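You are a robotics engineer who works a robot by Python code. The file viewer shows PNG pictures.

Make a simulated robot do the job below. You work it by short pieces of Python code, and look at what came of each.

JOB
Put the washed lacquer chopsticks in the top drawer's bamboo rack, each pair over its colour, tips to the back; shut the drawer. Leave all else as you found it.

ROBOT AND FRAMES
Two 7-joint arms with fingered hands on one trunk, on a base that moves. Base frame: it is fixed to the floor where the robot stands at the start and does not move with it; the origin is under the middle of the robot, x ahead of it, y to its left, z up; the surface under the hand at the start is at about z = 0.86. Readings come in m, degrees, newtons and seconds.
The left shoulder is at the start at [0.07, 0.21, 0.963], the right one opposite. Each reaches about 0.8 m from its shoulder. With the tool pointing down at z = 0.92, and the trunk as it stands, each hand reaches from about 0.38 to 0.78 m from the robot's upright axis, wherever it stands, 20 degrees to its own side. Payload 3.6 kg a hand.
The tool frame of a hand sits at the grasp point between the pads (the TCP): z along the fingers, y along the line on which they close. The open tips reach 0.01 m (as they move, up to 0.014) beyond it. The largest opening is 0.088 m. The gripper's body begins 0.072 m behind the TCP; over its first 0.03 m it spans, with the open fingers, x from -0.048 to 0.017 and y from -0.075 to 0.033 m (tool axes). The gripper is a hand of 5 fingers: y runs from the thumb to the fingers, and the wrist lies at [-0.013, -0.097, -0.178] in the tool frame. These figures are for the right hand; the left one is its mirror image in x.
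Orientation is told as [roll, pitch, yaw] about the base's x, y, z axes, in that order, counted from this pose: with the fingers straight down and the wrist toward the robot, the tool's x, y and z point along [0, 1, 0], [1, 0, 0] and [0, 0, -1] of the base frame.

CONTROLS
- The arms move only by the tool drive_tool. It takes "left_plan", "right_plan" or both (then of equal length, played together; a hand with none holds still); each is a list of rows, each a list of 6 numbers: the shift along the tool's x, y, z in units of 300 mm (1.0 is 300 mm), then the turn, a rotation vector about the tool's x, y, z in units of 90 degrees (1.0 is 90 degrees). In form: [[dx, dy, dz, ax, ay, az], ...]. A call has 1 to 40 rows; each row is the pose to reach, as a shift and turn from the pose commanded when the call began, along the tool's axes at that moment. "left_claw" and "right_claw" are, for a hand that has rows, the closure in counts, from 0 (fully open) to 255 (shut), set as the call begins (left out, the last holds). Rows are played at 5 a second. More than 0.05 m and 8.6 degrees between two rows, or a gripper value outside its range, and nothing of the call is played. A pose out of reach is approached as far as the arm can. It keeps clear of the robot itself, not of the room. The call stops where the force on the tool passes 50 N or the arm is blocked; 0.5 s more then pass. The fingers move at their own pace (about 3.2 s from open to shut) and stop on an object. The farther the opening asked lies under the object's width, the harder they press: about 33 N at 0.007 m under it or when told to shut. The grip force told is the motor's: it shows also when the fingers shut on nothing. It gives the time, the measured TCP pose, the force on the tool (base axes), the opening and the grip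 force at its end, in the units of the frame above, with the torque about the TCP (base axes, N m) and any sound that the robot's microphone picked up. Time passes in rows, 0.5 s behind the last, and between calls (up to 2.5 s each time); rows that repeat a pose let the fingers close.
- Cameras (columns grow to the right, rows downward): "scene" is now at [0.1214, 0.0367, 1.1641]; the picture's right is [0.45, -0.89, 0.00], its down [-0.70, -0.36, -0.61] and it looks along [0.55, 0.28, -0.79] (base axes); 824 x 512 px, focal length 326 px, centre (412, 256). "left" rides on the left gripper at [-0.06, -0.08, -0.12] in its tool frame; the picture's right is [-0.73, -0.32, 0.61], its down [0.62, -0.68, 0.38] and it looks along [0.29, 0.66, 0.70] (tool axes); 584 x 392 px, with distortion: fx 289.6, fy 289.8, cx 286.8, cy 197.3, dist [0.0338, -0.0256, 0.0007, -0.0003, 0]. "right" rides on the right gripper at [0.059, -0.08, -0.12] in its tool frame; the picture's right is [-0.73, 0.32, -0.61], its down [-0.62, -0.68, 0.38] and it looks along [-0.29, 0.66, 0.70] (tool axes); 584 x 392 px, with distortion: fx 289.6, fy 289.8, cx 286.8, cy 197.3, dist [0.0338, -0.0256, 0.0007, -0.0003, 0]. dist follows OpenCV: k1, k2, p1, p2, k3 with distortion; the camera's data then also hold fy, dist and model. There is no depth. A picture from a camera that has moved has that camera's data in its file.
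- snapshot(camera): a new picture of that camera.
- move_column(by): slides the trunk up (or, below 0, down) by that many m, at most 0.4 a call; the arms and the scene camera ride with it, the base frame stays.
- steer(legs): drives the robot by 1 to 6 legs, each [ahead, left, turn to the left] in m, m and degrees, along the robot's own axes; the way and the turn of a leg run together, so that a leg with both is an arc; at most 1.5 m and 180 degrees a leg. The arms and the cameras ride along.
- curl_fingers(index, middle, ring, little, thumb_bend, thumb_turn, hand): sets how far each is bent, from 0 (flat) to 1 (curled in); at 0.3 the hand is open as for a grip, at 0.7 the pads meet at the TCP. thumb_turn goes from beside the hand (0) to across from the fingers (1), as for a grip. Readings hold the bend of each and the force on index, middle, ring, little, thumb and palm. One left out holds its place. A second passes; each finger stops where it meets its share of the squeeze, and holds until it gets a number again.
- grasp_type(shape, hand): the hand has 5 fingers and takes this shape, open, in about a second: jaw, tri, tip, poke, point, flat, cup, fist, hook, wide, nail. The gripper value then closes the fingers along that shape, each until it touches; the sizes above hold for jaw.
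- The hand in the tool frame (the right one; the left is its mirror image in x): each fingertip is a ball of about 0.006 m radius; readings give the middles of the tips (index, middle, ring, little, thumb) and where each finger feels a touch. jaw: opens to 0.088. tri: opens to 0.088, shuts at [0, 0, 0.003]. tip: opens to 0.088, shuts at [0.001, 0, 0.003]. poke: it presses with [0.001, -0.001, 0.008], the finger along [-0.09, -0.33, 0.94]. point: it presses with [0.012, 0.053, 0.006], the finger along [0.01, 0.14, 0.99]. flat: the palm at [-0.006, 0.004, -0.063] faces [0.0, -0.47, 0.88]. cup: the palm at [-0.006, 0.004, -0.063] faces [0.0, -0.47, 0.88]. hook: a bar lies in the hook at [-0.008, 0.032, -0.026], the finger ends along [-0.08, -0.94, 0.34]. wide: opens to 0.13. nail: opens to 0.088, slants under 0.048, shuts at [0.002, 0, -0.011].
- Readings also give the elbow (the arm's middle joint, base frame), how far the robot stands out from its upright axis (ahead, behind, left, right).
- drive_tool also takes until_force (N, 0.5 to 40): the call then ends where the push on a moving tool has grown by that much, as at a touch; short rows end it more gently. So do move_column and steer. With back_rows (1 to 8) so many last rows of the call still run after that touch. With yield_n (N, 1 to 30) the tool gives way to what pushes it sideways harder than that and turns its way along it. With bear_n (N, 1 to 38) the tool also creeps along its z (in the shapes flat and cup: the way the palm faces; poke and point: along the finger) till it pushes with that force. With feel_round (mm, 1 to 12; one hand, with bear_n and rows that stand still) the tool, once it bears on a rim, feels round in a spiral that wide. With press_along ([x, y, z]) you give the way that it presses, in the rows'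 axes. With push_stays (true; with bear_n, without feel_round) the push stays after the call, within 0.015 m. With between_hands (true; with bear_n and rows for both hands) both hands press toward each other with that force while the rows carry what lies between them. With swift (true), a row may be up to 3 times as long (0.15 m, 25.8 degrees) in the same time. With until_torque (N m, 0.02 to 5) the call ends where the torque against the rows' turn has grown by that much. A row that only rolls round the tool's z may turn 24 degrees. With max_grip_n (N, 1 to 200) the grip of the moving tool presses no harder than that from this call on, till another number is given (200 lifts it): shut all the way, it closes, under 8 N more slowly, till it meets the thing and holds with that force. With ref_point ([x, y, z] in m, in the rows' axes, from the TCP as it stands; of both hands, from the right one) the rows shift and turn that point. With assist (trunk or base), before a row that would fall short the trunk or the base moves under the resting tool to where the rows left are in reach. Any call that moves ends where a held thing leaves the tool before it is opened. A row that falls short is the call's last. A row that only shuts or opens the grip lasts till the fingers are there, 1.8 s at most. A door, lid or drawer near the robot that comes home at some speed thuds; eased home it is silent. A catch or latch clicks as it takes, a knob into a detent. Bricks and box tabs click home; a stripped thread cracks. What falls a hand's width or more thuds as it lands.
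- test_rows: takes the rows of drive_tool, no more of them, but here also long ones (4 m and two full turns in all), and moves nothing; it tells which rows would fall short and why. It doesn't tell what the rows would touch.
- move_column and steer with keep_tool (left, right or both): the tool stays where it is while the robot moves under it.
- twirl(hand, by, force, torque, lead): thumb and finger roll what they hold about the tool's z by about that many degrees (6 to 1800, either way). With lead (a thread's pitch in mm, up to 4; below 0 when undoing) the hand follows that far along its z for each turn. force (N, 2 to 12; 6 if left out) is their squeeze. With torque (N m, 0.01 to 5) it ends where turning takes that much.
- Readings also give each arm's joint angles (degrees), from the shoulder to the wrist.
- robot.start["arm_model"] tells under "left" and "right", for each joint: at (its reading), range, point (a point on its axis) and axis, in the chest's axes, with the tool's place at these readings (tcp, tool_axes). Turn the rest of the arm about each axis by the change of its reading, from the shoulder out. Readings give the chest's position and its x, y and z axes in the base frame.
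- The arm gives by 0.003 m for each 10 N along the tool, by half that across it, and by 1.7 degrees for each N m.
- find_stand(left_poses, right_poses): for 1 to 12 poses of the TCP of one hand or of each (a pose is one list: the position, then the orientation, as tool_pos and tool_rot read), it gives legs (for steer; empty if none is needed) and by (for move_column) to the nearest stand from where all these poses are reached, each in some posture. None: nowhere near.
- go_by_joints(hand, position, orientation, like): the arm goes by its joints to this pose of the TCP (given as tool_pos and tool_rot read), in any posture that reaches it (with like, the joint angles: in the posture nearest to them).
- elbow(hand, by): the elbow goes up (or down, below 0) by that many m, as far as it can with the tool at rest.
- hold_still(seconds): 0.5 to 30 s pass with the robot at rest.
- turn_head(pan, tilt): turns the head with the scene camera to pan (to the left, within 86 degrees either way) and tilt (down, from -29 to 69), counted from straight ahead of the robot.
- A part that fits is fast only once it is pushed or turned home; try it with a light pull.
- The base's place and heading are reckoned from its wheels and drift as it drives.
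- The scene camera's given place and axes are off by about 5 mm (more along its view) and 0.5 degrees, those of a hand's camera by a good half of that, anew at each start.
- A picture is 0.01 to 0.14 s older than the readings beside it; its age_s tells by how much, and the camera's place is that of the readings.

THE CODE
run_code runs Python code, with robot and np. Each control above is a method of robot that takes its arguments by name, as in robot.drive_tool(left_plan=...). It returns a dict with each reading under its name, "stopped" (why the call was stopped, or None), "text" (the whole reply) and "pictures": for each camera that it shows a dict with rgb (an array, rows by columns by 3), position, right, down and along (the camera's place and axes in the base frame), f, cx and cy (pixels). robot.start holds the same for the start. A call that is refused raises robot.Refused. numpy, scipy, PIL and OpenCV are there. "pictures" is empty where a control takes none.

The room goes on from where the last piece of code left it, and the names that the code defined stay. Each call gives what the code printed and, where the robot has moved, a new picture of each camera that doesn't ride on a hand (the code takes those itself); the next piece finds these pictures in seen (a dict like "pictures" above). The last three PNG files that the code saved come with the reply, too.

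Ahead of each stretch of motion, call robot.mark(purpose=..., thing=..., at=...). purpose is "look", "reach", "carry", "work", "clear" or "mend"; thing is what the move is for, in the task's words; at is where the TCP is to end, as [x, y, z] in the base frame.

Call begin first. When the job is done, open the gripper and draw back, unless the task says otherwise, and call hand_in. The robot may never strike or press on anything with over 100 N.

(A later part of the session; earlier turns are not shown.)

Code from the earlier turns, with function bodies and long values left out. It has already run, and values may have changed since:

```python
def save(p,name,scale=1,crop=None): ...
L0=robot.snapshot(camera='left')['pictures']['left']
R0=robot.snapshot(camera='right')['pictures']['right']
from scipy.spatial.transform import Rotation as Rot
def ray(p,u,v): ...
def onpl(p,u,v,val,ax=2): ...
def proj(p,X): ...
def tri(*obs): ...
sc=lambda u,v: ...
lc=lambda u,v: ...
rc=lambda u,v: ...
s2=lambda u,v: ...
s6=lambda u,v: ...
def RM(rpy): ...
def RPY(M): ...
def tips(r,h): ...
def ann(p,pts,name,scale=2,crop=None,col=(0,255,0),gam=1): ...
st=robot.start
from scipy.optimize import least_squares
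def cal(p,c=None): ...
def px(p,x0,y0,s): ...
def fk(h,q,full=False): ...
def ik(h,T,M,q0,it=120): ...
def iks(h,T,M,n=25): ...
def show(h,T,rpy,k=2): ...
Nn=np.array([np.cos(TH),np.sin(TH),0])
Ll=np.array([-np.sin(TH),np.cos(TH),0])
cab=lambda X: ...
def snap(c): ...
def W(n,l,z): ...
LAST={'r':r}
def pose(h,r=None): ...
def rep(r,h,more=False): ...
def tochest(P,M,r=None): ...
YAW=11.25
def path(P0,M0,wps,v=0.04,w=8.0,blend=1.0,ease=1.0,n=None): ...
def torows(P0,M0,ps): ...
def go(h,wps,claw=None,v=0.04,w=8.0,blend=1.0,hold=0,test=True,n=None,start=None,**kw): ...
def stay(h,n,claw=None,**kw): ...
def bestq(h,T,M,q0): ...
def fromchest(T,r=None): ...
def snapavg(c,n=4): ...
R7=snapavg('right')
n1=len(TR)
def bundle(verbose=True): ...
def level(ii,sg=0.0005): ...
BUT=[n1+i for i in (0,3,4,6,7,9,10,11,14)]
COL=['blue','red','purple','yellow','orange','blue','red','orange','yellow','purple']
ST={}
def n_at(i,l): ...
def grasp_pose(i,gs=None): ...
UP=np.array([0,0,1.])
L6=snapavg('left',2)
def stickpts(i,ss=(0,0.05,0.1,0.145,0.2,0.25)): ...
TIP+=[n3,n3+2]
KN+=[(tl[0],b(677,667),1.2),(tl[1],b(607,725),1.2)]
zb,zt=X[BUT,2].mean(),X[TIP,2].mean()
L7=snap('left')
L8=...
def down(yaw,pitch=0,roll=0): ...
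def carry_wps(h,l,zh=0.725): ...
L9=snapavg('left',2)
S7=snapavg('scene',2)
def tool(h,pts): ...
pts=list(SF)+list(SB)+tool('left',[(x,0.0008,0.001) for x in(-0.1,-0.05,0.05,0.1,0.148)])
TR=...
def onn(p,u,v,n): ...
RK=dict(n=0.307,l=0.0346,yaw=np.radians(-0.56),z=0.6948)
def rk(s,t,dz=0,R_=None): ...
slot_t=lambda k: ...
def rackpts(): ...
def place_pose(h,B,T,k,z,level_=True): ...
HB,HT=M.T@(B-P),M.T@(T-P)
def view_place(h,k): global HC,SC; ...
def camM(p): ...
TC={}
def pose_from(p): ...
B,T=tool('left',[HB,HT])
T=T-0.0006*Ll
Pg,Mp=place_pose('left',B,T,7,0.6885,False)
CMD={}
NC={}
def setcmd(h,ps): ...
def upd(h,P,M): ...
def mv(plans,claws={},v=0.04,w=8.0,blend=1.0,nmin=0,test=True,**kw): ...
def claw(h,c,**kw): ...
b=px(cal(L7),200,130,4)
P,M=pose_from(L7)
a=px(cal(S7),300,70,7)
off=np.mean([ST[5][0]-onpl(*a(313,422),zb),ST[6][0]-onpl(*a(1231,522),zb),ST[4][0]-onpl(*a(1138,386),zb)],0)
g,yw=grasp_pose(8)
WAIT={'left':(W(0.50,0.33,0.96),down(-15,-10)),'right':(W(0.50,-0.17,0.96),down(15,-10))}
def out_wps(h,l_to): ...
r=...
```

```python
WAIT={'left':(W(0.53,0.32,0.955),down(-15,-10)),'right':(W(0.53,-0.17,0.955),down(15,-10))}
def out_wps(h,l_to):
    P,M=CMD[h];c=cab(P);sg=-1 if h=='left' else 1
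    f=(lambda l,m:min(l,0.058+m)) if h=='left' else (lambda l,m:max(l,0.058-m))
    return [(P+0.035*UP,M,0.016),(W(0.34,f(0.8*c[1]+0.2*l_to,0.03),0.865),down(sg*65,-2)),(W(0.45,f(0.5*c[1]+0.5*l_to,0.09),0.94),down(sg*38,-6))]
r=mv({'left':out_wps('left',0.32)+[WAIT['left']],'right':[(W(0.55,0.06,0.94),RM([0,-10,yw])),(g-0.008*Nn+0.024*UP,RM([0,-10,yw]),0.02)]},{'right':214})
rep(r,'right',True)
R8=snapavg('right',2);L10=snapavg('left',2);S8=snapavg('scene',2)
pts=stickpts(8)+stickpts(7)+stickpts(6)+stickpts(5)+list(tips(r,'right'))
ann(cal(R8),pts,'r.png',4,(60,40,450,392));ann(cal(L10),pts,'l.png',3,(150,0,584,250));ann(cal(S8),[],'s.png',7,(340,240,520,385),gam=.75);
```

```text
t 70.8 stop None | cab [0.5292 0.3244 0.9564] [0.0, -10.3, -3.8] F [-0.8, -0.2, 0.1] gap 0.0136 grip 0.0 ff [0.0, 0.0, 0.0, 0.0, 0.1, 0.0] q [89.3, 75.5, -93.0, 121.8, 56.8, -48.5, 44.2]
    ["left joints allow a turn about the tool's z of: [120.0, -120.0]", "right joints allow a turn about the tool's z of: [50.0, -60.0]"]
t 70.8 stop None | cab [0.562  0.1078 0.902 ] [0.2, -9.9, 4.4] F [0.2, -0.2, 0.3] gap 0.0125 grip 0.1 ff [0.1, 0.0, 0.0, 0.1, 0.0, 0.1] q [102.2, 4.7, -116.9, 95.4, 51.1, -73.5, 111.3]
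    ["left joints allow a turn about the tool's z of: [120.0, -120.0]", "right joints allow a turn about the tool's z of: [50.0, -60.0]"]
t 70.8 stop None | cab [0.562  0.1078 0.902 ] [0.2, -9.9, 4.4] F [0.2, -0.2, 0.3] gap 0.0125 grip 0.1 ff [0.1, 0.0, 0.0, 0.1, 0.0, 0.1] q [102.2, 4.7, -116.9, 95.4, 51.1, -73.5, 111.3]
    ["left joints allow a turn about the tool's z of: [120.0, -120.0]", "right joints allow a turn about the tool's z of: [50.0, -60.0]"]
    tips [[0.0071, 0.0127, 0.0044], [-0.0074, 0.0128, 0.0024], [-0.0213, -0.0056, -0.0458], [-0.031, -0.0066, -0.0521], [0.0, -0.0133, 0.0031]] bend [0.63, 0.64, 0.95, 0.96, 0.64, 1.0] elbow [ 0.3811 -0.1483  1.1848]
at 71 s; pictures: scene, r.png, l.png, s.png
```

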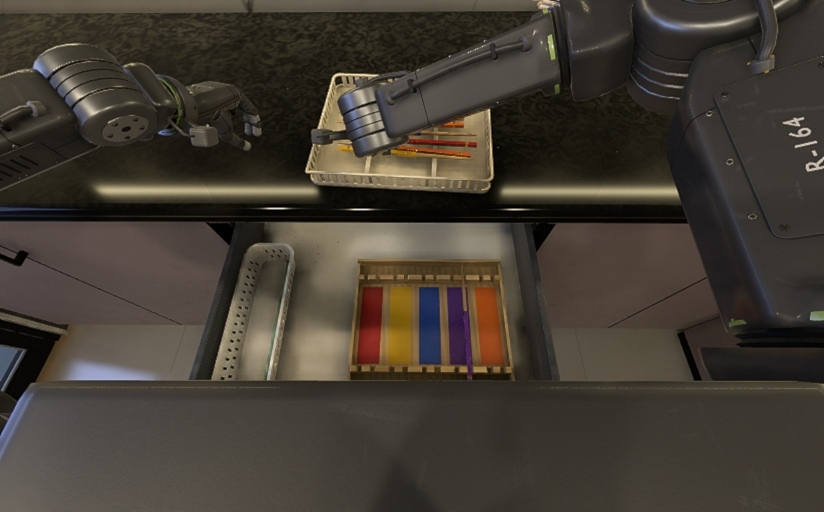

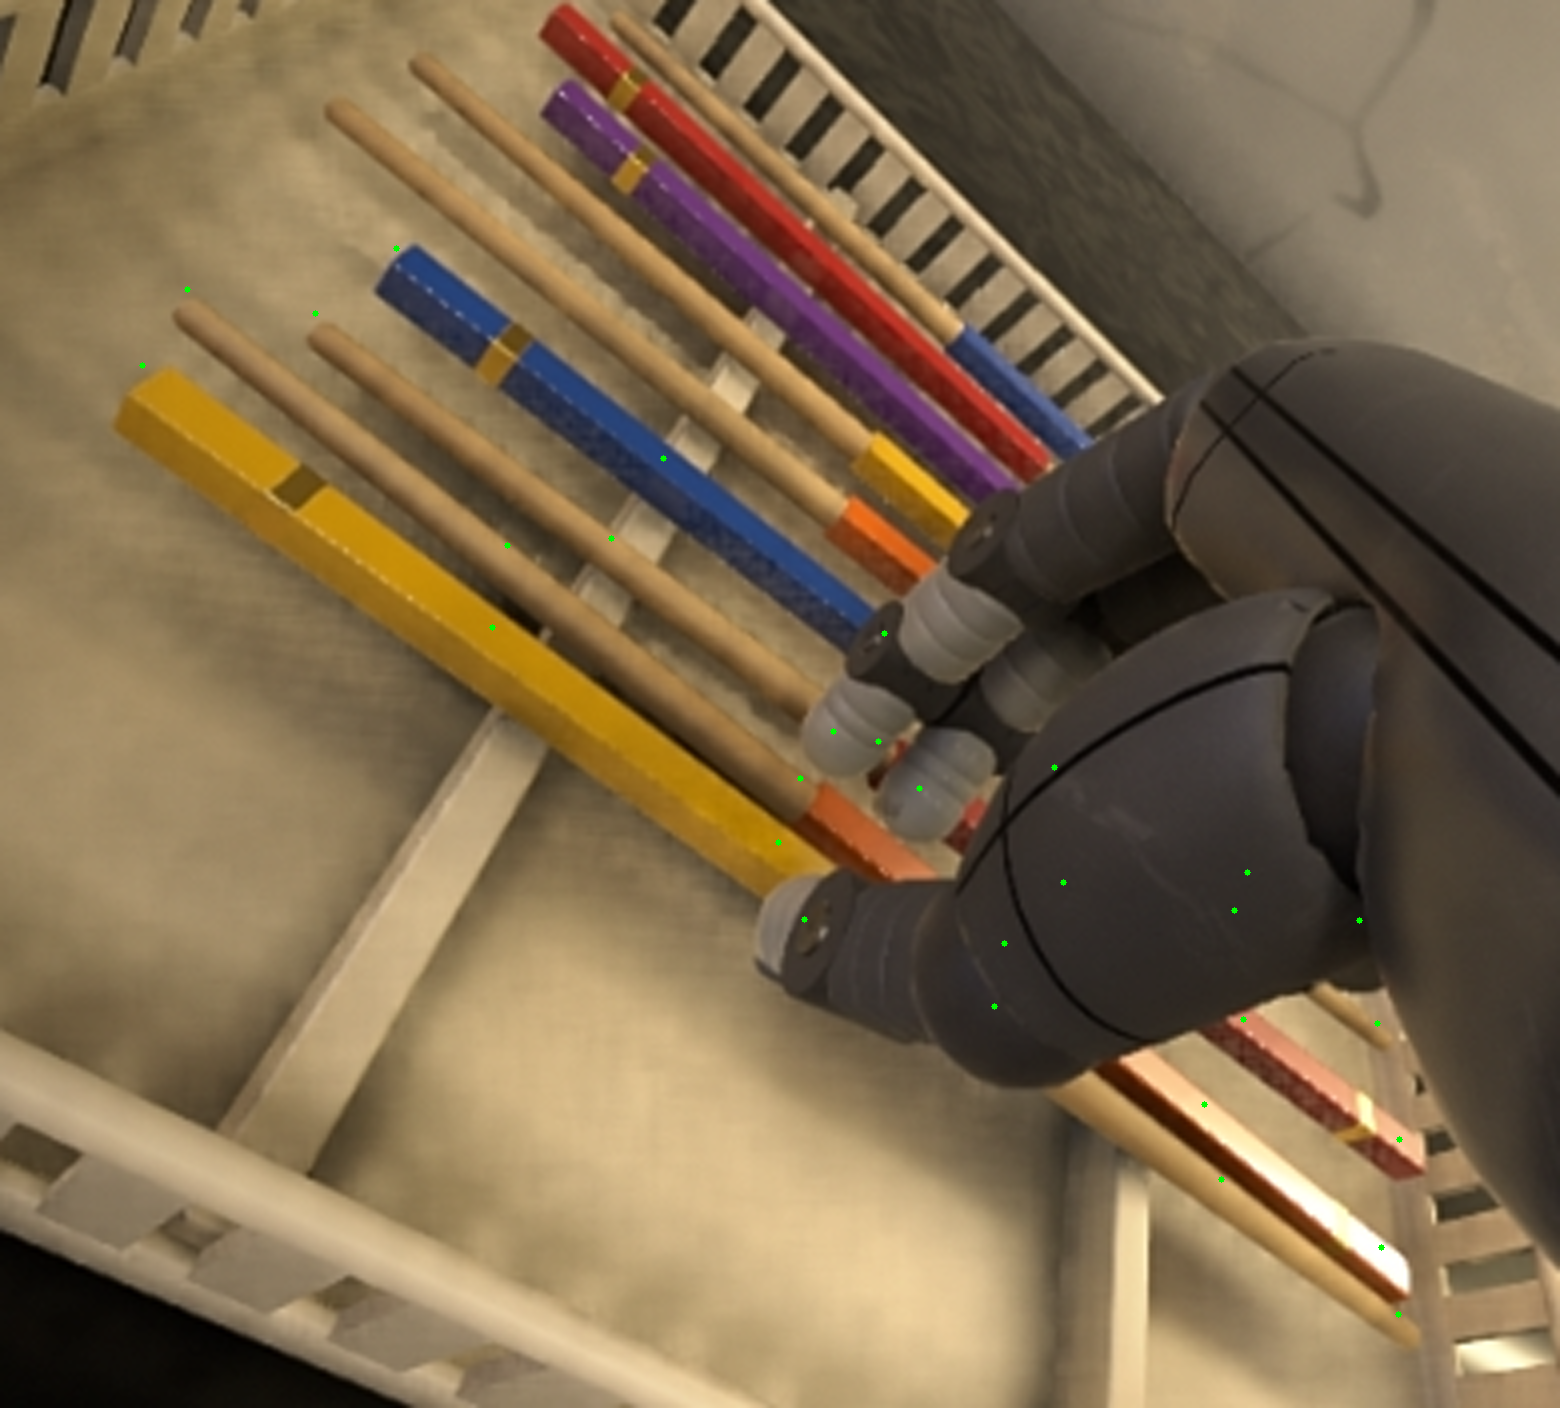

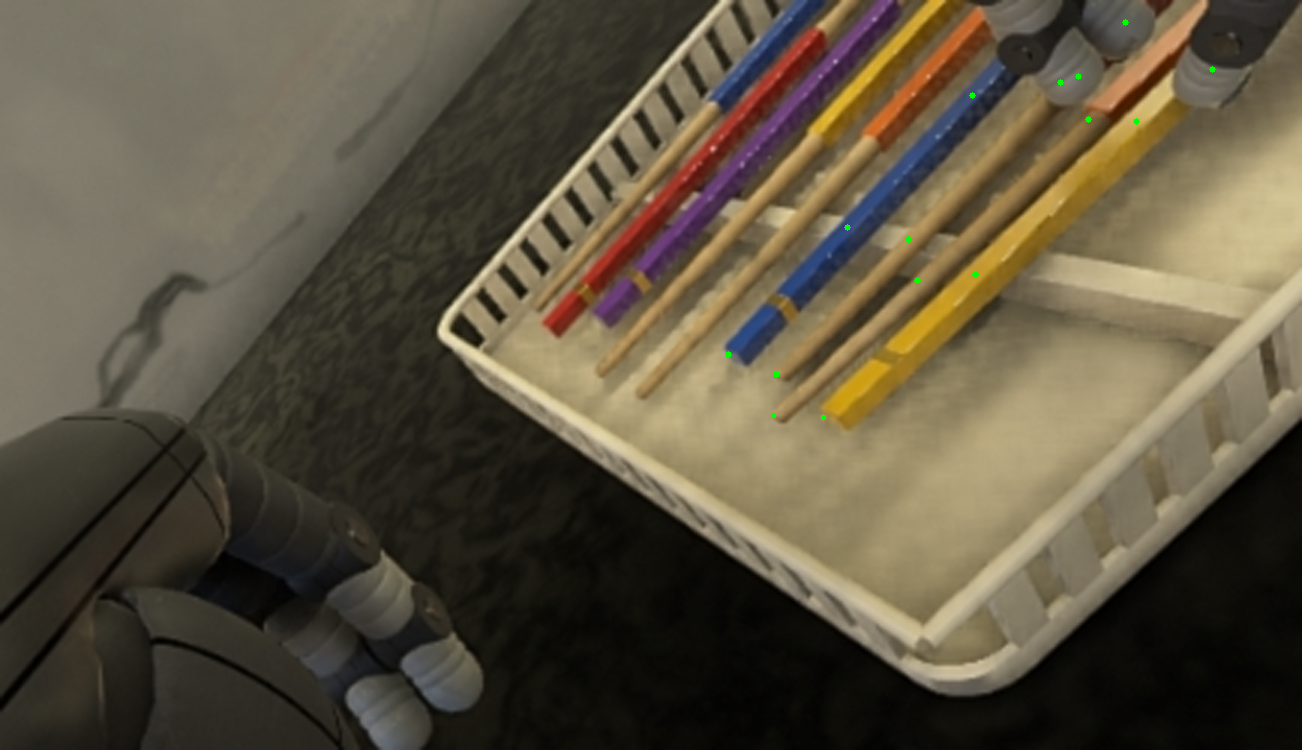

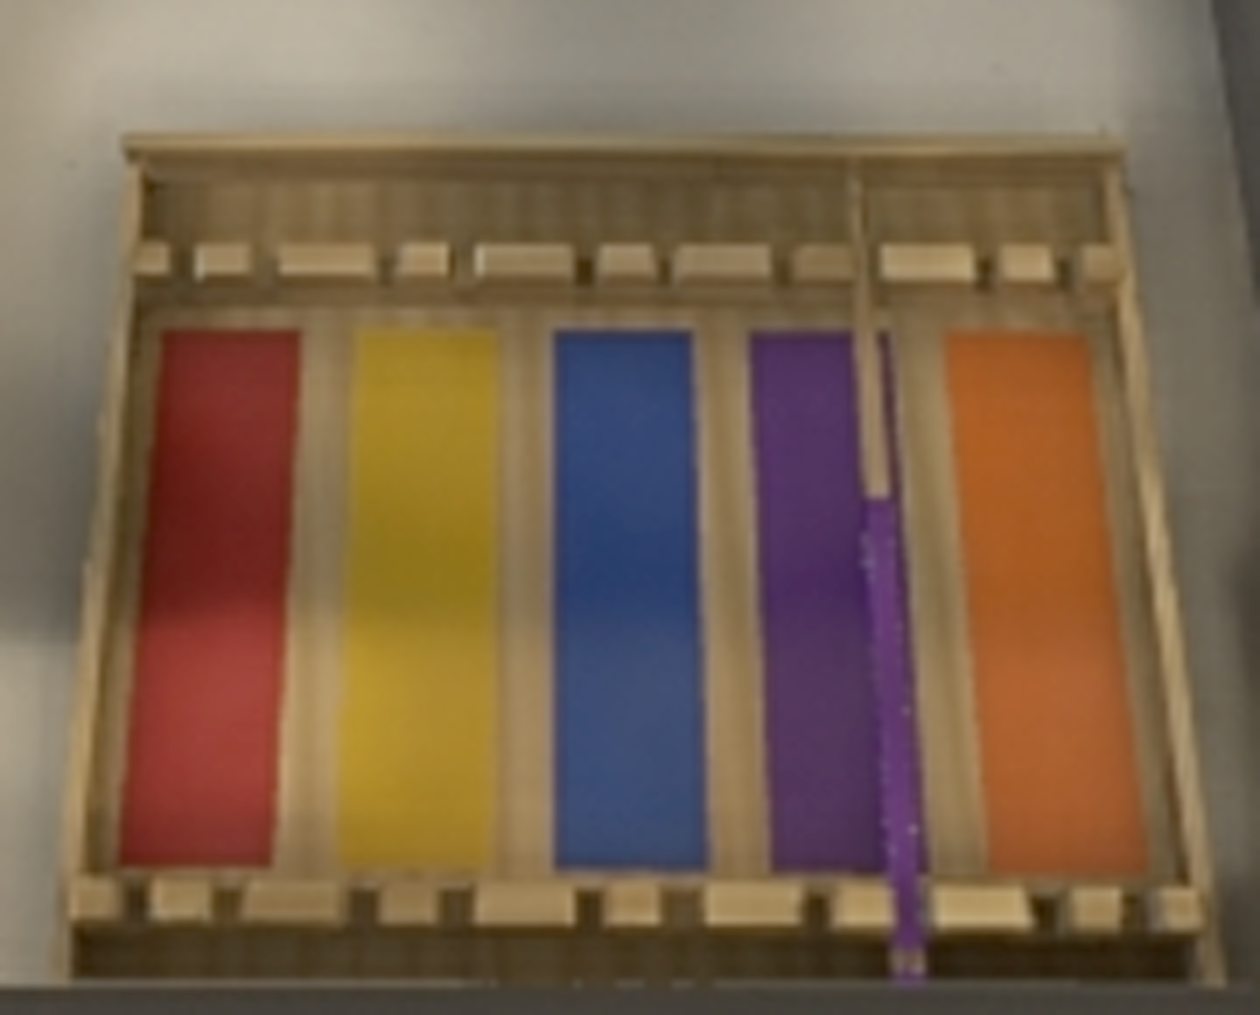

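```python
c=px(R8,60,40,4);b=px(L10,150,0,3)
n5=len(TR)
rl=[(617,16),(553,18),(555,95),(416,62),(332,106),(395,268),(314,333),(181,310),(142,398),(957,339),(865,449),(840,518),(806,806)]
ll=[(539,308),(551,329),(602,320),(601,374),(642,395),(737,356),(785,377),(781,418),(838,419),(716,105),(817,136),(873,141),(1098,113)]
TR+=[[c(*p),b(*q)] for p,q in zip(rl,ll)]
BUT+=[n5+i for i in (1,2,5,8)];TIP+=[n5+i for i in (0,3,4,6,7)]
P,M=pose_from(R8);print(cab(P),cab(CMD['right'][0]),cab(pose_from(L10)[0]),cab(CMD['left'][0]))
trr=P+np.array([[0.007,0.0127,0.003],[-0.007,0.0127,0.003],[0,-0.0135,0.0025]])@M.T
KN+=[(trr[0],c(843,737),1.0),(trr[1],c(921,800),1.0),(trr[0],b(1068,75),1.5),(trr[1],b(1123,28),1.5),(trr[2],b(1207,73),1.5)]
X,s=bundle();zb,zt=X[BUT,2].mean(),X[TIP,2].mean();print(zb,zt)
print(cab(X[n5:]));print(cab(X[n5+1:n5+7]-X[n1+10:n1+16]));print(s.fun[-10:])
c=px(cal(R8),60,40,4)
for i,uv,z in [(8,(142,398),zb),(8,(1414,1340),zt),(7,(1402,1283),zb),(7,(181,310),zt),(6,(1414,1162),zb),(6,(314,333),zt),(5,(395,268),zb),(8,(760,850),zb-.0004),(7,(806,806),zb-.0005)]: print(i,cab(onpl(*c(*uv),z)))
```

```text
[0.561  0.1072 0.9025] [0.5627 0.1069 0.9031] [0.5278 0.325  0.9552] [0.5298 0.3211 0.9553]
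scene [-0.0013  0.0036 -0.0025] [-0.4386 -0.6025  0.2739]
left [-0.0007 -0.0018 -0.0049] [ 0.0208 -0.2815 -0.0494]
right [0.0033 0.0016 0.0041] [-0.3579  0.1696 -0.2721]
rms 2.933854773395625 max 45.96485442444131
0.8798870145540929 0.878810998117774
[[0.7474 0.1977 0.879 ]
 [0.7249 0.2056 0.8799]
 [0.7005 0.1954 0.8798]
 [0.6792 0.2148 0.8787]
 [0.6524 0.2168 0.8788]
 [0.6276 0.1943 0.8797]
 [0.6067 0.1959 0.8786]
 [0.5963 0.2083 0.8787]
 [0.5797 0.2036 0.8796]
 [0.7469 0.0892 0.8761]
 [0.6744 0.1078 0.8777]
 [0.6507 0.1086 0.8764]
 [0.5827 0.1018 0.8783]]
[[-0.0018 -0.0007  0.0001]
 [-0.0022 -0.0004 -0.    ]
 [-0.0012 -0.0013 -0.0001]
 [-0.0014 -0.0005  0.    ]
 [-0.0021 -0.0011 -0.0002]
 [-0.0017 -0.0007 -0.0002]]
[-0.0416 -0.0592 -0.9378 -0.7735  2.4424 -0.8375  0.615  -0.6437  1.7786 -1.3252]
8 [0.5789 0.2035 0.8799]
8 [ 0.5509 -0.0481  0.8788]
7 [ 0.5595 -0.0454  0.8799]
7 [0.5955 0.2082 0.8788]
6 [ 0.5866 -0.0581  0.8799]
6 [0.6058 0.1958 0.8788]
5 [0.6265 0.1942 0.8799]
8 [0.5687 0.1088 0.8795]
7 [0.5803 0.103  0.8794]
at 71 s; pictures: none, as the robot has not moved
```

```python
print(np.where(np.abs(s.fun)>4),len(s.fun),s.fun[np.abs(s.fun)>4])
for o in range(len(TR)):
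    e=[ (proj(cal(p),X[o])[0]-[u,v]).round(1).tolist() for p,u,v in TR[o]]
    if np.abs(e).max()>3 or o>=n5: print(o,e,cab(X[o]))
print(s.x[18:18+6*14].reshape(-1,6)*[1000,1000,1000,57,57,57])
print(LAST['r']['robot x, y, heading'],LAST['r']['chest position'],LAST['r']['chest axes'])
```

```text
(array([452, 542, 546, 547, 548, 549]),) 627 [  6.837    5.9816  43.2329  17.7731 -45.9649 -26.4282]
78 [[0.3, -0.0], [-1.0, -0.3]] [0.7474 0.1977 0.879 ]
79 [[0.6, -0.5], [-0.4, 0.0]] [0.7249 0.2056 0.8799]
80 [[0.5, -0.6], [-0.5, -0.2]] [0.7005 0.1954 0.8798]
81 [[0.5, -0.7], [-0.4, -0.4]] [0.6792 0.2148 0.8787]
82 [[0.6, -0.6], [-0.6, -0.3]] [0.6524 0.2168 0.8788]
83 [[0.5, -0.7], [-0.5, -0.5]] [0.6276 0.1943 0.8797]
84 [[0.5, -0.6], [-0.7, -0.6]] [0.6067 0.1959 0.8786]
85 [[0.7, -0.8], [-0.5, -0.3]] [0.5963 0.2083 0.8787]
86 [[0.6, -0.8], [-0.7, -0.7]] [0.5797 0.2036 0.8796]
87 [[0.7, -0.2], [-0.7, 0.1]] [0.7469 0.0892 0.8761]
88 [[0.9, -0.5], [-0.5, 0.2]] [0.6744 0.1078 0.8777]
89 [[0.8, -0.4], [-0.6, 0.0]] [0.6507 0.1086 0.8764]
90 [[1.2, -1.3], [0.2, 0.6]] [0.5827 0.1018 0.8783]
[[ 0.1209  0.0152 -0.0362 -0.0136 -0.0339  0.0095]
 [ 0.0407 -0.1308  0.0814  0.0009  0.0053  0.0078]
 [-0.1332  0.1302  0.1686  0.0494 -0.0394  0.0213]
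 [ 0.0208 -0.0609  0.0483  0.0219  0.024   0.0092]
 [-0.2221  0.1297  0.1397 -0.0608 -0.0456 -0.0106]
 [ 0.0493  0.0756  0.0202  0.03   -0.0076  0.0062]
 [-0.3478  0.2522  0.0538 -0.0689 -0.0539 -0.0011]
 [-0.0928  0.1316  0.4031 -0.0638  0.0026  0.0057]
 [ 0.0629  0.5439 -0.0216 -0.0596  0.0123 -0.0122]
 [ 0.003   0.002  -0.2578  0.0084  0.0135 -0.0139]
 [ 0.0557  0.3721 -0.1008 -0.0684 -0.0022 -0.0461]
 [-0.0674 -0.0633  0.0504  0.0328 -0.0079  0.0067]
 [-0.1568  0.0867  0.4793 -0.0082 -0.0124 -0.0137]
 [ 0.3149 -0.3803 -0.151   0.0048  0.0415 -0.0172]]
[-0.0034, 0.0566, 11.3] [-0.0022, 0.0621, 1.1337] [[0.9814, 0.1921, -0.0028], [-0.1921, 0.9814, -0.0014], [0.0025, 0.0019, 1.0]]
at 71 s; pictures: none, as the robot has not moved
```

```python
ST[8]=(W(0.5789,0.2035,0.8799),W(0.552,-0.045,0.8788))
setcmd('right',[pose_from(R8)]);NC['right']=3
Mg=RM([0,-10,YAW-6.2])
robot.mark(purpose='reach',thing='yellow lacquer chopstick',at=W(0.555,0.112,0.882).tolist())
r=mv({'right':[(W(0.5632,0.111,0.888),Mg,0.006),(W(0.5535,0.112,0.8866),Mg,0.003),(W(0.555,0.112,0.882),Mg,0.003)]},blend=0.4,test=False,until_force=4)
R9=snapavg('right',2);L11=snap('left')
ann(cal(R9),stickpts(8),'r.png',4,(60,40,450,392));ann(cal(L11),[],'l.png',5,(380,0,584,180));
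```

```text
t 73.0 stop None | cab [0.5562 0.1122 0.8834] [-0.4, -9.9, 5.1] F [-0.4, 0.6, 0.6] gap 0.0135 grip 0.1 ff [0.0, 0.1, 0.0, 0.1, 0.0, 0.1] q [100.9, 3.1, -118.8, 94.9, 49.8, -73.0, 113.1]
    ["right joints allow a turn about the tool's z of: [50.0, -70.0]"]
at 73 s; pictures: scene, r.png, l.png
```

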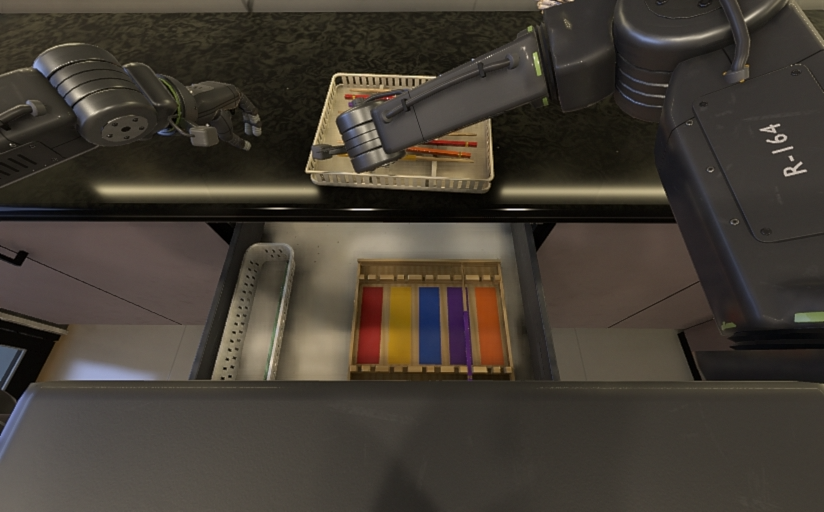

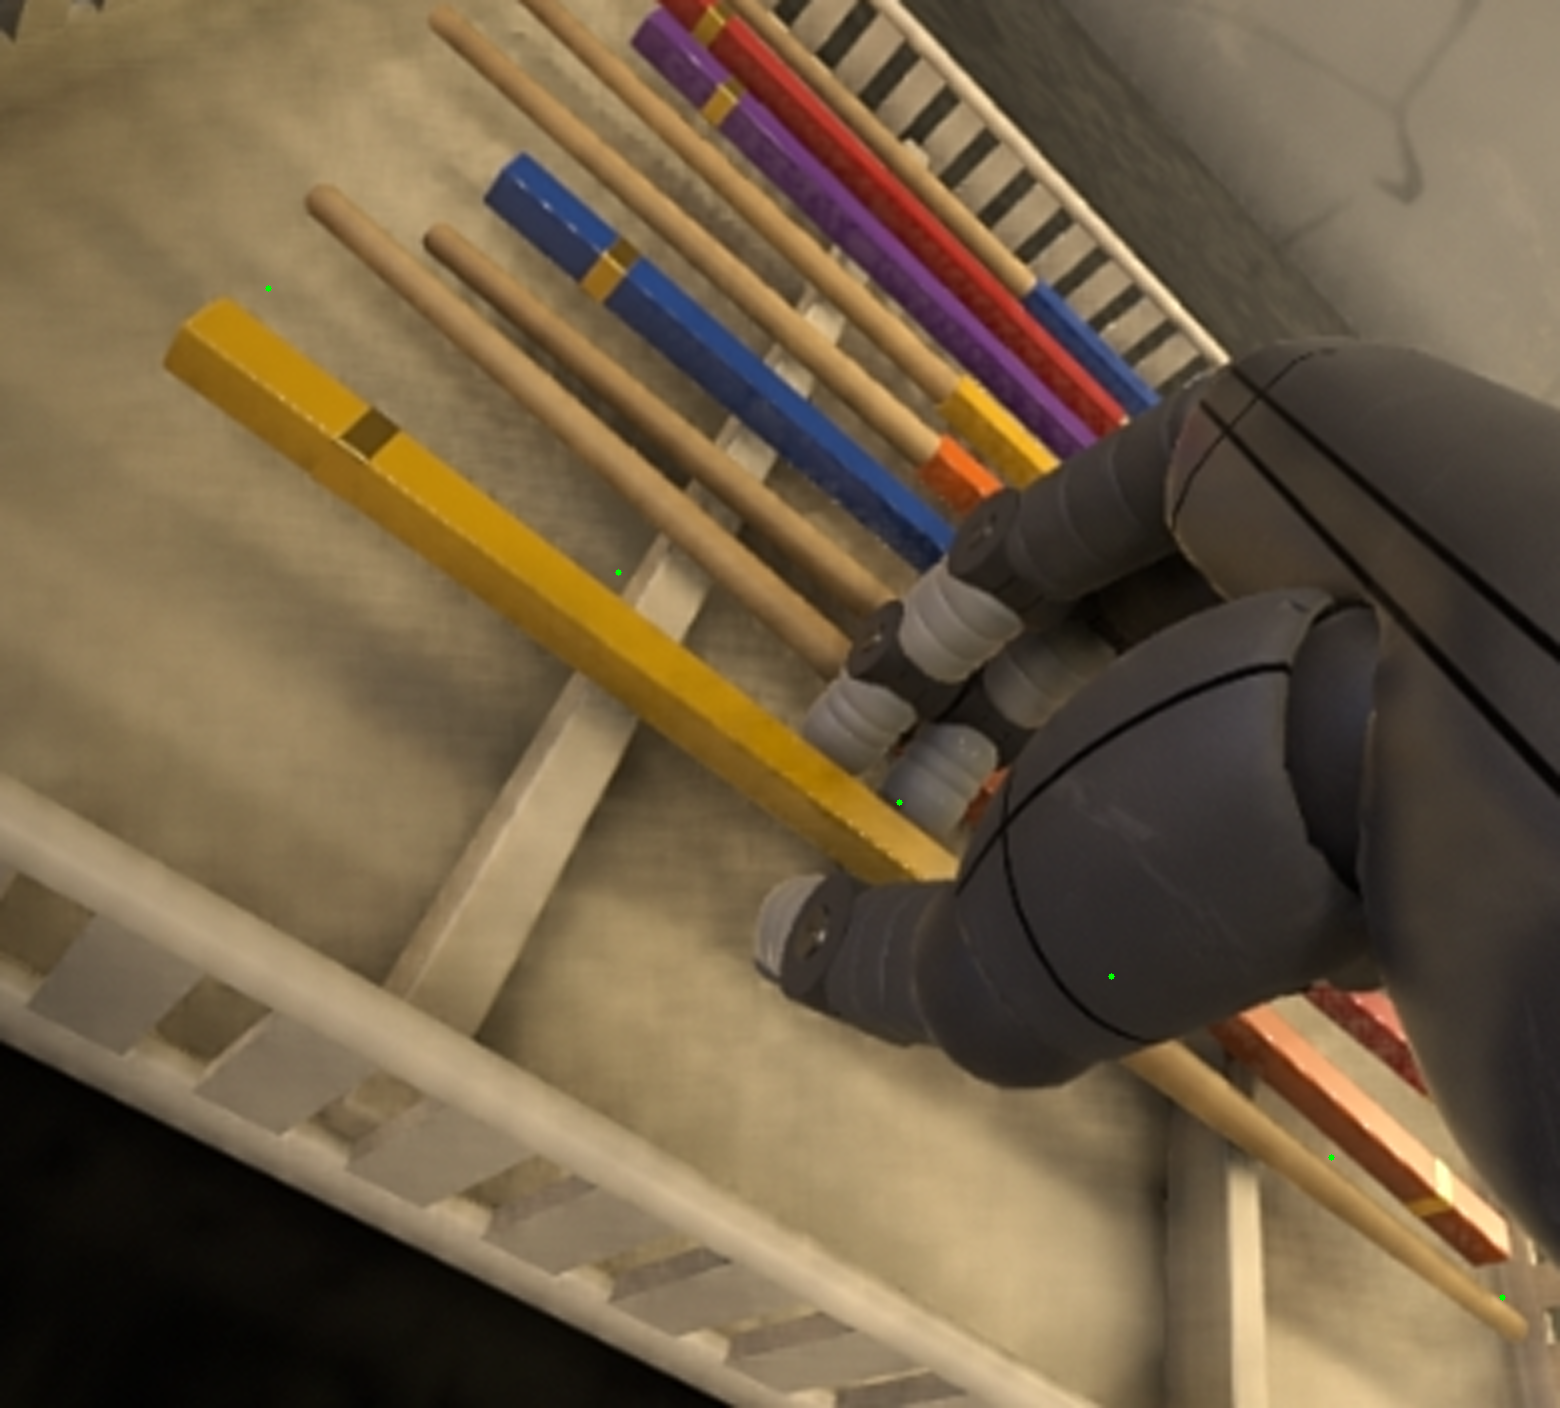

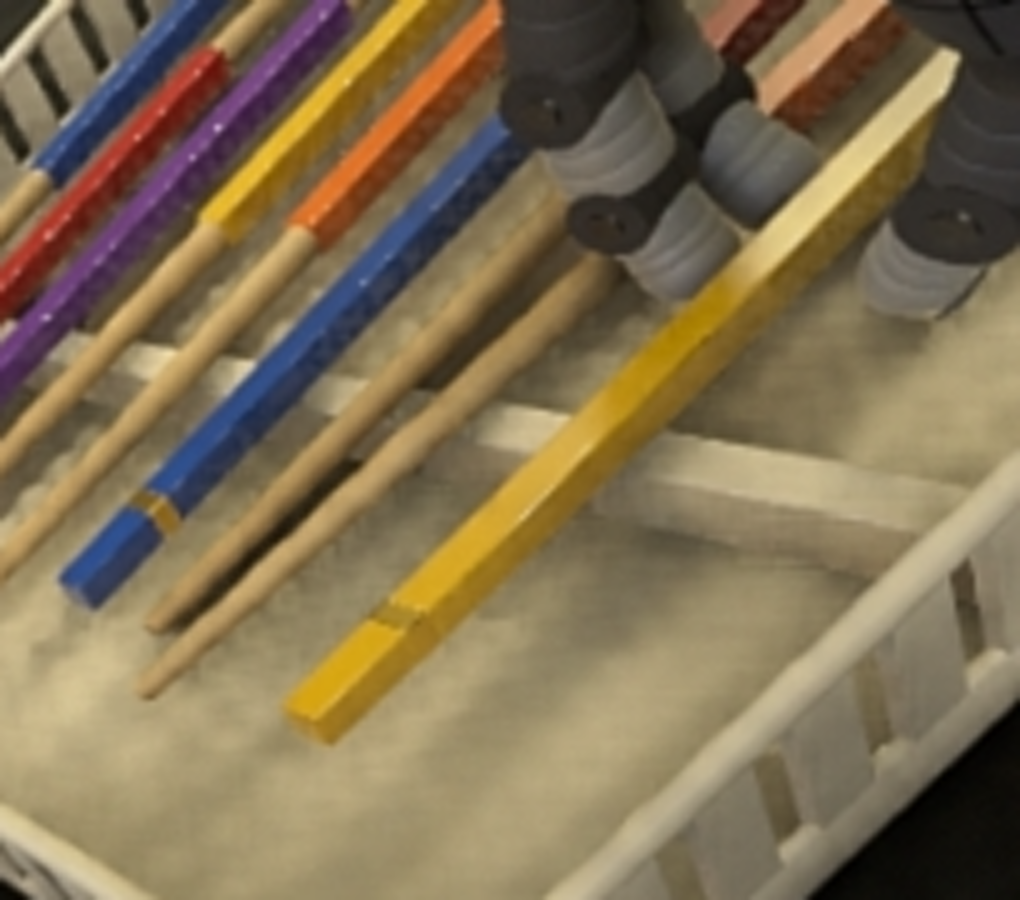

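```python
r=claw('right',255,max_grip_n=8)
HC=snapavg('right',2);OC=snapavg('left',2)
ann(cal(HC),[],'r.png',3.5,(40,60,470,392));ann(cal(OC),[],'l.png',5,(380,0,584,180));
```

```text
t 74.5 stop None | cab [0.5561 0.1121 0.8834] [-0.4, -9.9, 5.1] F [-0.3, -0.1, 1.4] gap 0.0034 grip 7.9 ff [3.9, 3.8, 0.0, 0.1, 7.5, 0.1] q [100.9, 3.0, -118.8, 94.9, 49.8, -73.1, 113.1]
    ['left_mean force: [-0.01, -0.07, -0.01]', 'right_mean force: [-0.09, -0.08, 0.37]', 'right_touch: [[0.0083, 0.0035, 0.0031], [-0.0076, 0.0039, 0.0028], -, -, [-0.0006, -0.004, 0.0032]]', "right joints allow a turn about the tool's z of: [50.0, -70.0]"]
    tips [[0.0078, 0.0075, 0.0043], [-0.0069, 0.008, 0.0028], [-0.0212, -0.0055, -0.0503], [-0.0301, -0.0067, -0.0556], [-0.0002, -0.0082, 0.0021]] bend [0.68, 0.68, 0.98, 0.99, 0.68, 1.0] elbow [ 0.384  -0.1424  1.1768]
at 74 s; pictures: scene, r.png, l.png
```

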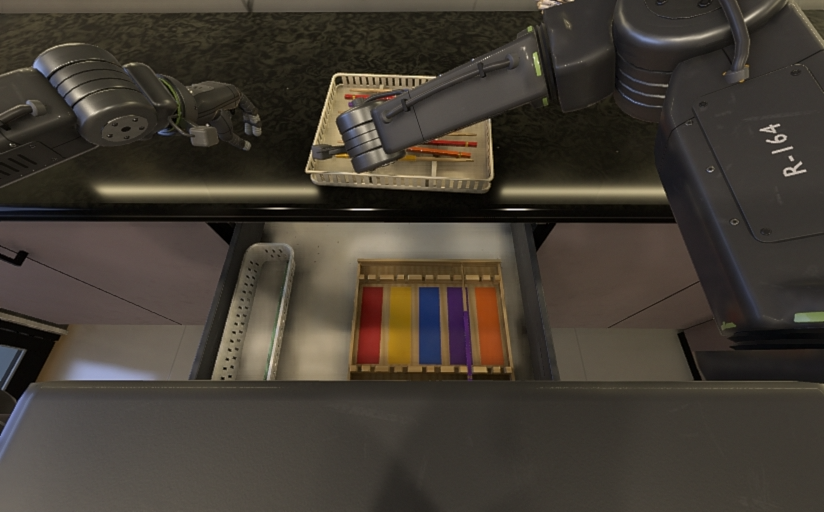

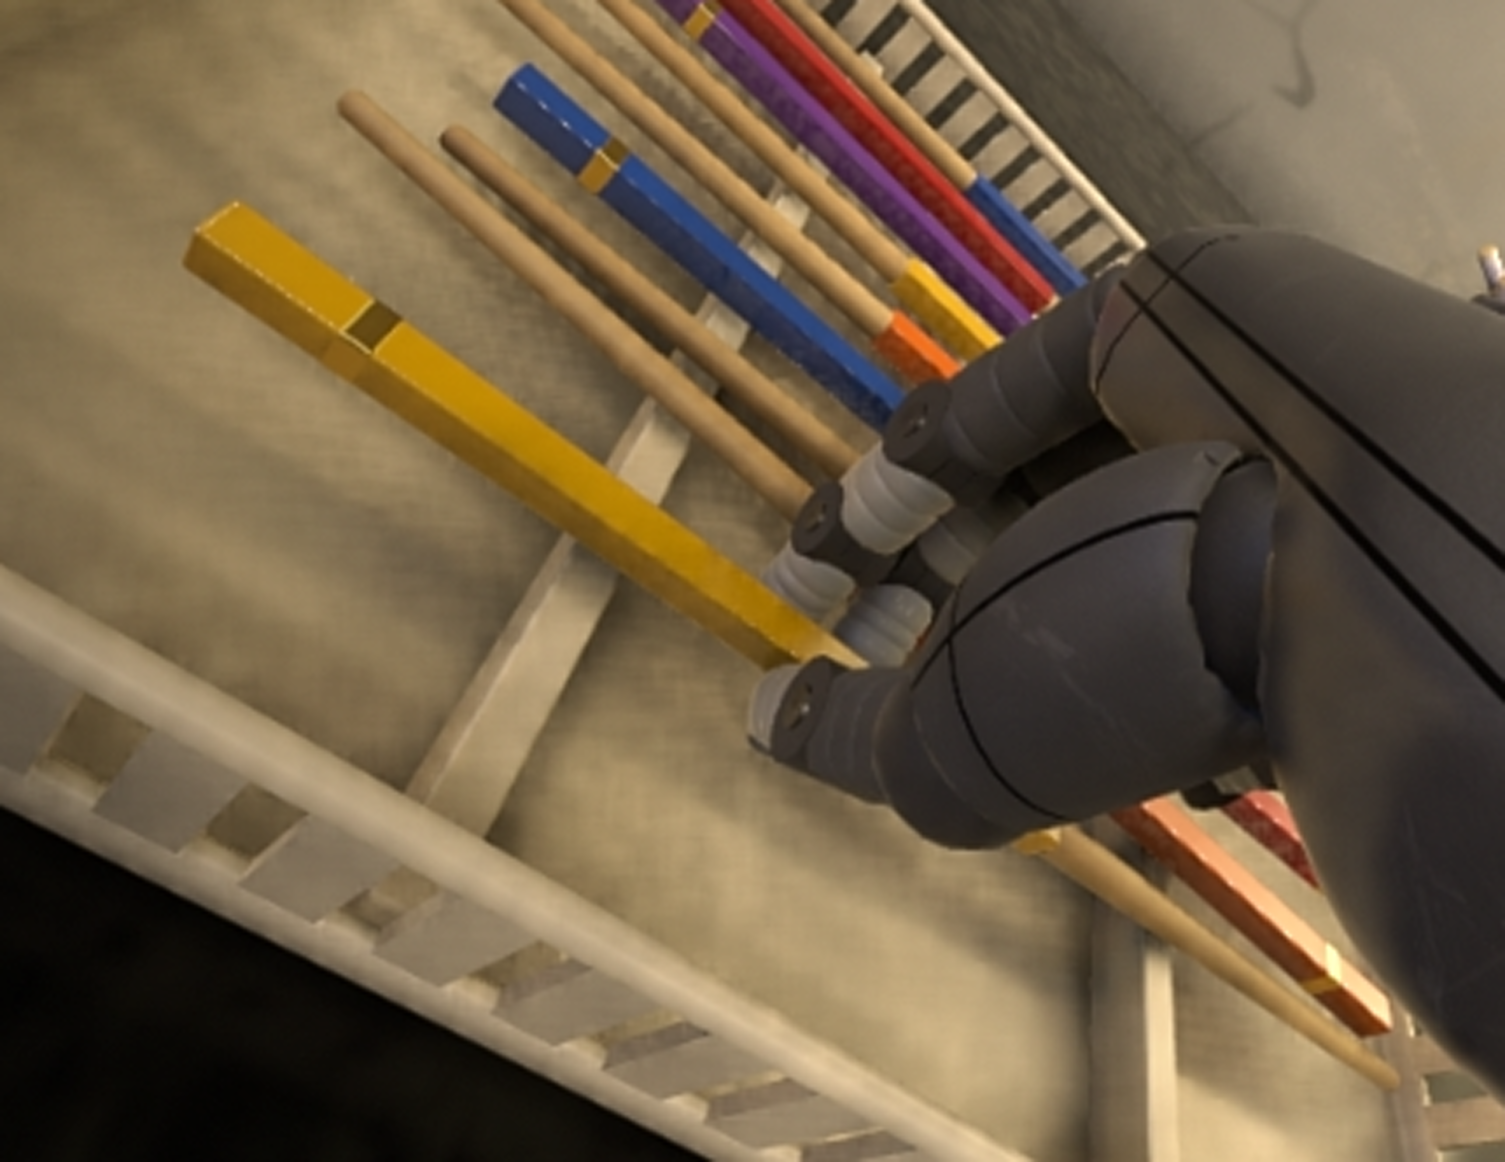

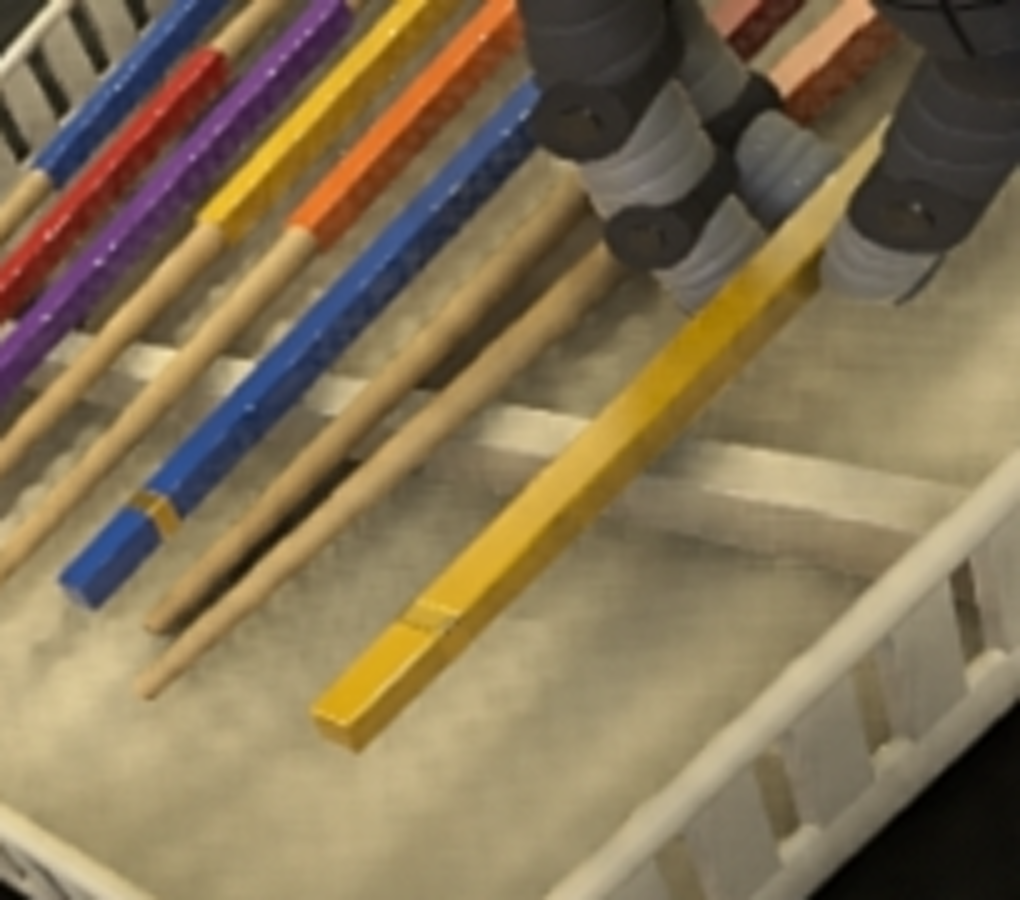

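```python
CROP={'left':(110,60),'right':(40,60)}
def inhand(p,ub,ut,zs=None,prior=None,extra=()):
    h=p['cam'];P,M=pose_from(p);f=px(cal(p),*CROP[h],3.5);o,db=ray(*f(*ub));_,dt=ray(*f(*ut))
    def res(x):
        B,T=o+x[0]*db,o+x[1]*dt;b,t=M.T@(B-P),M.T@(T-P);m=b+(t-b)*(-b[0]/(t[0]-b[0]))
        r=[(np.linalg.norm(T-B)-0.2495)/0.0008,m[1]/0.001]
        if zs: r+=[(B[2]-zs[0])/0.001,(T[2]-zs[1])/0.001]
        if prior: r+=[(b[2]-prior[0][2])/0.0015,(t[2]-prior[1][2])/0.0015]
        for ob in extra:
            oo,dd=ray(*ob);nn=np.cross(dd,T-B);r.append((B-oo)@nn/np.linalg.norm(nn)/0.001)
        return r
    s=least_squares(res,[0.15,0.25]);B,T=o+s.x[0]*db,o+s.x[1]*dt
    print('inhand',M.T@(B-P),M.T@(T-P),'world',cab(B),cab(T),'res',np.round(s.fun,1))
    return M.T@(B-P),M.T@(T-P)
def goal(h,k,z,unroll=0,level_=True):
    P,M=CMD[h];B,T=P+M@HB,P+M@HT;C=(B+T)/2;d=(T-B)/np.linalg.norm(T-B);Cg=rk(0,slot_t(k));Cg[2]=z;dg=rk(1,0)-rk(0,0)
    a=np.arctan2(dg[1],dg[0])-np.arctan2(d[1],d[0]);Rz=Rot.from_rotvec([0,0,a]).as_matrix()
    if level_: Rz=Rot.from_rotvec(np.cross(Rz@d,dg)).as_matrix()@Rz
    if unroll: Rz=Rot.from_rotvec(dg*np.radians(unroll)*(1 if h=='left' else -1)).as_matrix()@Rz
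    return Cg+Rz@(P-C),Rz@M
def carry(h,i,k,unroll=3,dry=False):
    Pg,Mp=goal(h,k,0.706,unroll);P,M=CMD[h];c=cab(P);cg=cab(Pg);sg=-1 if h=='left' else 1;pt=RPY(Mp)[1]
    lv=np.clip(cg[1],-0.03,0.07) if h=='left' else np.clip(cg[1],0.045,0.2)
    wps=[(W(c[0],c[1],0.925),M,0.014),(W(0.41,(c[1]*2+lv)/3,0.925),down(sg*35,pt)),(W(cg[0]+0.008,(c[1]+2*lv)/3,0.895),down(sg*55,pt)),(W(cg[0]+0.002,(2*lv+cg[1])/3,0.79),down(sg*68,pt)),(Pg+0.025*UP,Mp,0.025),(Pg,Mp,0.016)]
    ps=path(P,M,wps);E=np.array([np.r_[cab(p+m@HB),cab(p+m@HT)] for p,m in path(P,M,wps,n=100)])
    lo=(E[:,5]<0.875)&(E[:,5]>0.81);print('goal',cg,RPY(Mp),'rows',len(ps),'tip n max at edge',E[lo,3].max(),'butt n min',E[:,0].min(),'butt l',E[E[:,2]<0.82,1].min(),E[E[:,2]<0.82,1].max())
    assert E[lo,3].max()<0.432 and E[:,0].min()>0.175
    robot.mark(purpose='carry',thing=COL[i]+' lacquer chopstick',at=(Pg-0.017*UP).tolist())
    return mv({h:wps})
def view_place(h,k):
    global HC,SC
    HC=snapavg(h,2);SC=snapavg('scene',2);P,M=pose_from(HC)
    B,T=P+M@HB,P+M@HT;print('held',cab(B),cab(T),'goal',cab(rk(-.1245,slot_t(k))),cab(rk(.1245,slot_t(k))),'cmd-cam',cab(CMD[h][0]-P))
    z=(B[2]+T[2])/2-RK['z']
    pts=rackpts()+[rk(s,slot_t(k),z) for s in (-.1245,-.092,-0.05,0.05,.092,.1245)]
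    ann(cal(HC),pts,'h.png',3.5,(110,60,540,392) if h=='left' else (40,60,470,392),gam=.8);ann(cal(SC),pts,'s.png',7,(340,240,520,385),gam=.75)
HB,HT=inhand(HC,(210,232),(1397,1083),zs=(0.8805,0.8795))
print(cab(tri(px(cal(HC),40,60,3.5)(210,232),px(cal(OC),380,0,5)(336,732))[0]))
r=carry('right',8,2);view_place('right',2)
```

```text
inhand [ 0.0939 -0.0044  0.0009] [-0.1557  0.0085  0.0052] world [0.5615 0.2055 0.8809] [ 0.5481 -0.0441  0.8811] res [0.6 0.5 0.4 1.6]
[0.5605 0.2054 0.8814]
goal [0.2767 0.1061 0.7084] [-0.6385 -6.9808 97.7073] rows 20 tip n max at edge 0.42486370572538495 butt n min 0.18273797060939606 butt l 0.10781799566981536 0.1431268493774696
t 77.5 stop None | cab [0.3109 0.1084 0.8983] [-0.1, -7.0, 62.2] F [0.2, 0.2, 0.2] gap 0.0037 grip 7.8 ff [4.6, 3.1, 0.0, 0.0, 7.7, 0.0] q [106.2, 16.8, -120.6, 144.1, 27.5, -60.6, 100.2]
    ['right_touch: [[0.0074, 0.0027, 0.0026], [-0.0077, 0.004, 0.0032], -, -, [0.0, -0.0036, 0.0028]]', 'right hand out of reach, approached as far as the arm can: row 12 (row 12: joint 4 at its end (1 is at the shoulder); short by 0.006 m and 1.0 degrees)', "right joints allow a turn about the tool's z of: [0.0, -160.0]"]
  off right [0.0342 0.0023 0.1899]
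held [0.2346 0.1637 0.8972] [0.437  0.0171 0.8954] goal [0.1832 0.1078 0.6948] [0.4322 0.1054 0.6948] cmd-cam [ 0.0006  0.0005 -0.0006]
at 77 s; pictures: scene, h.png, s.png
```

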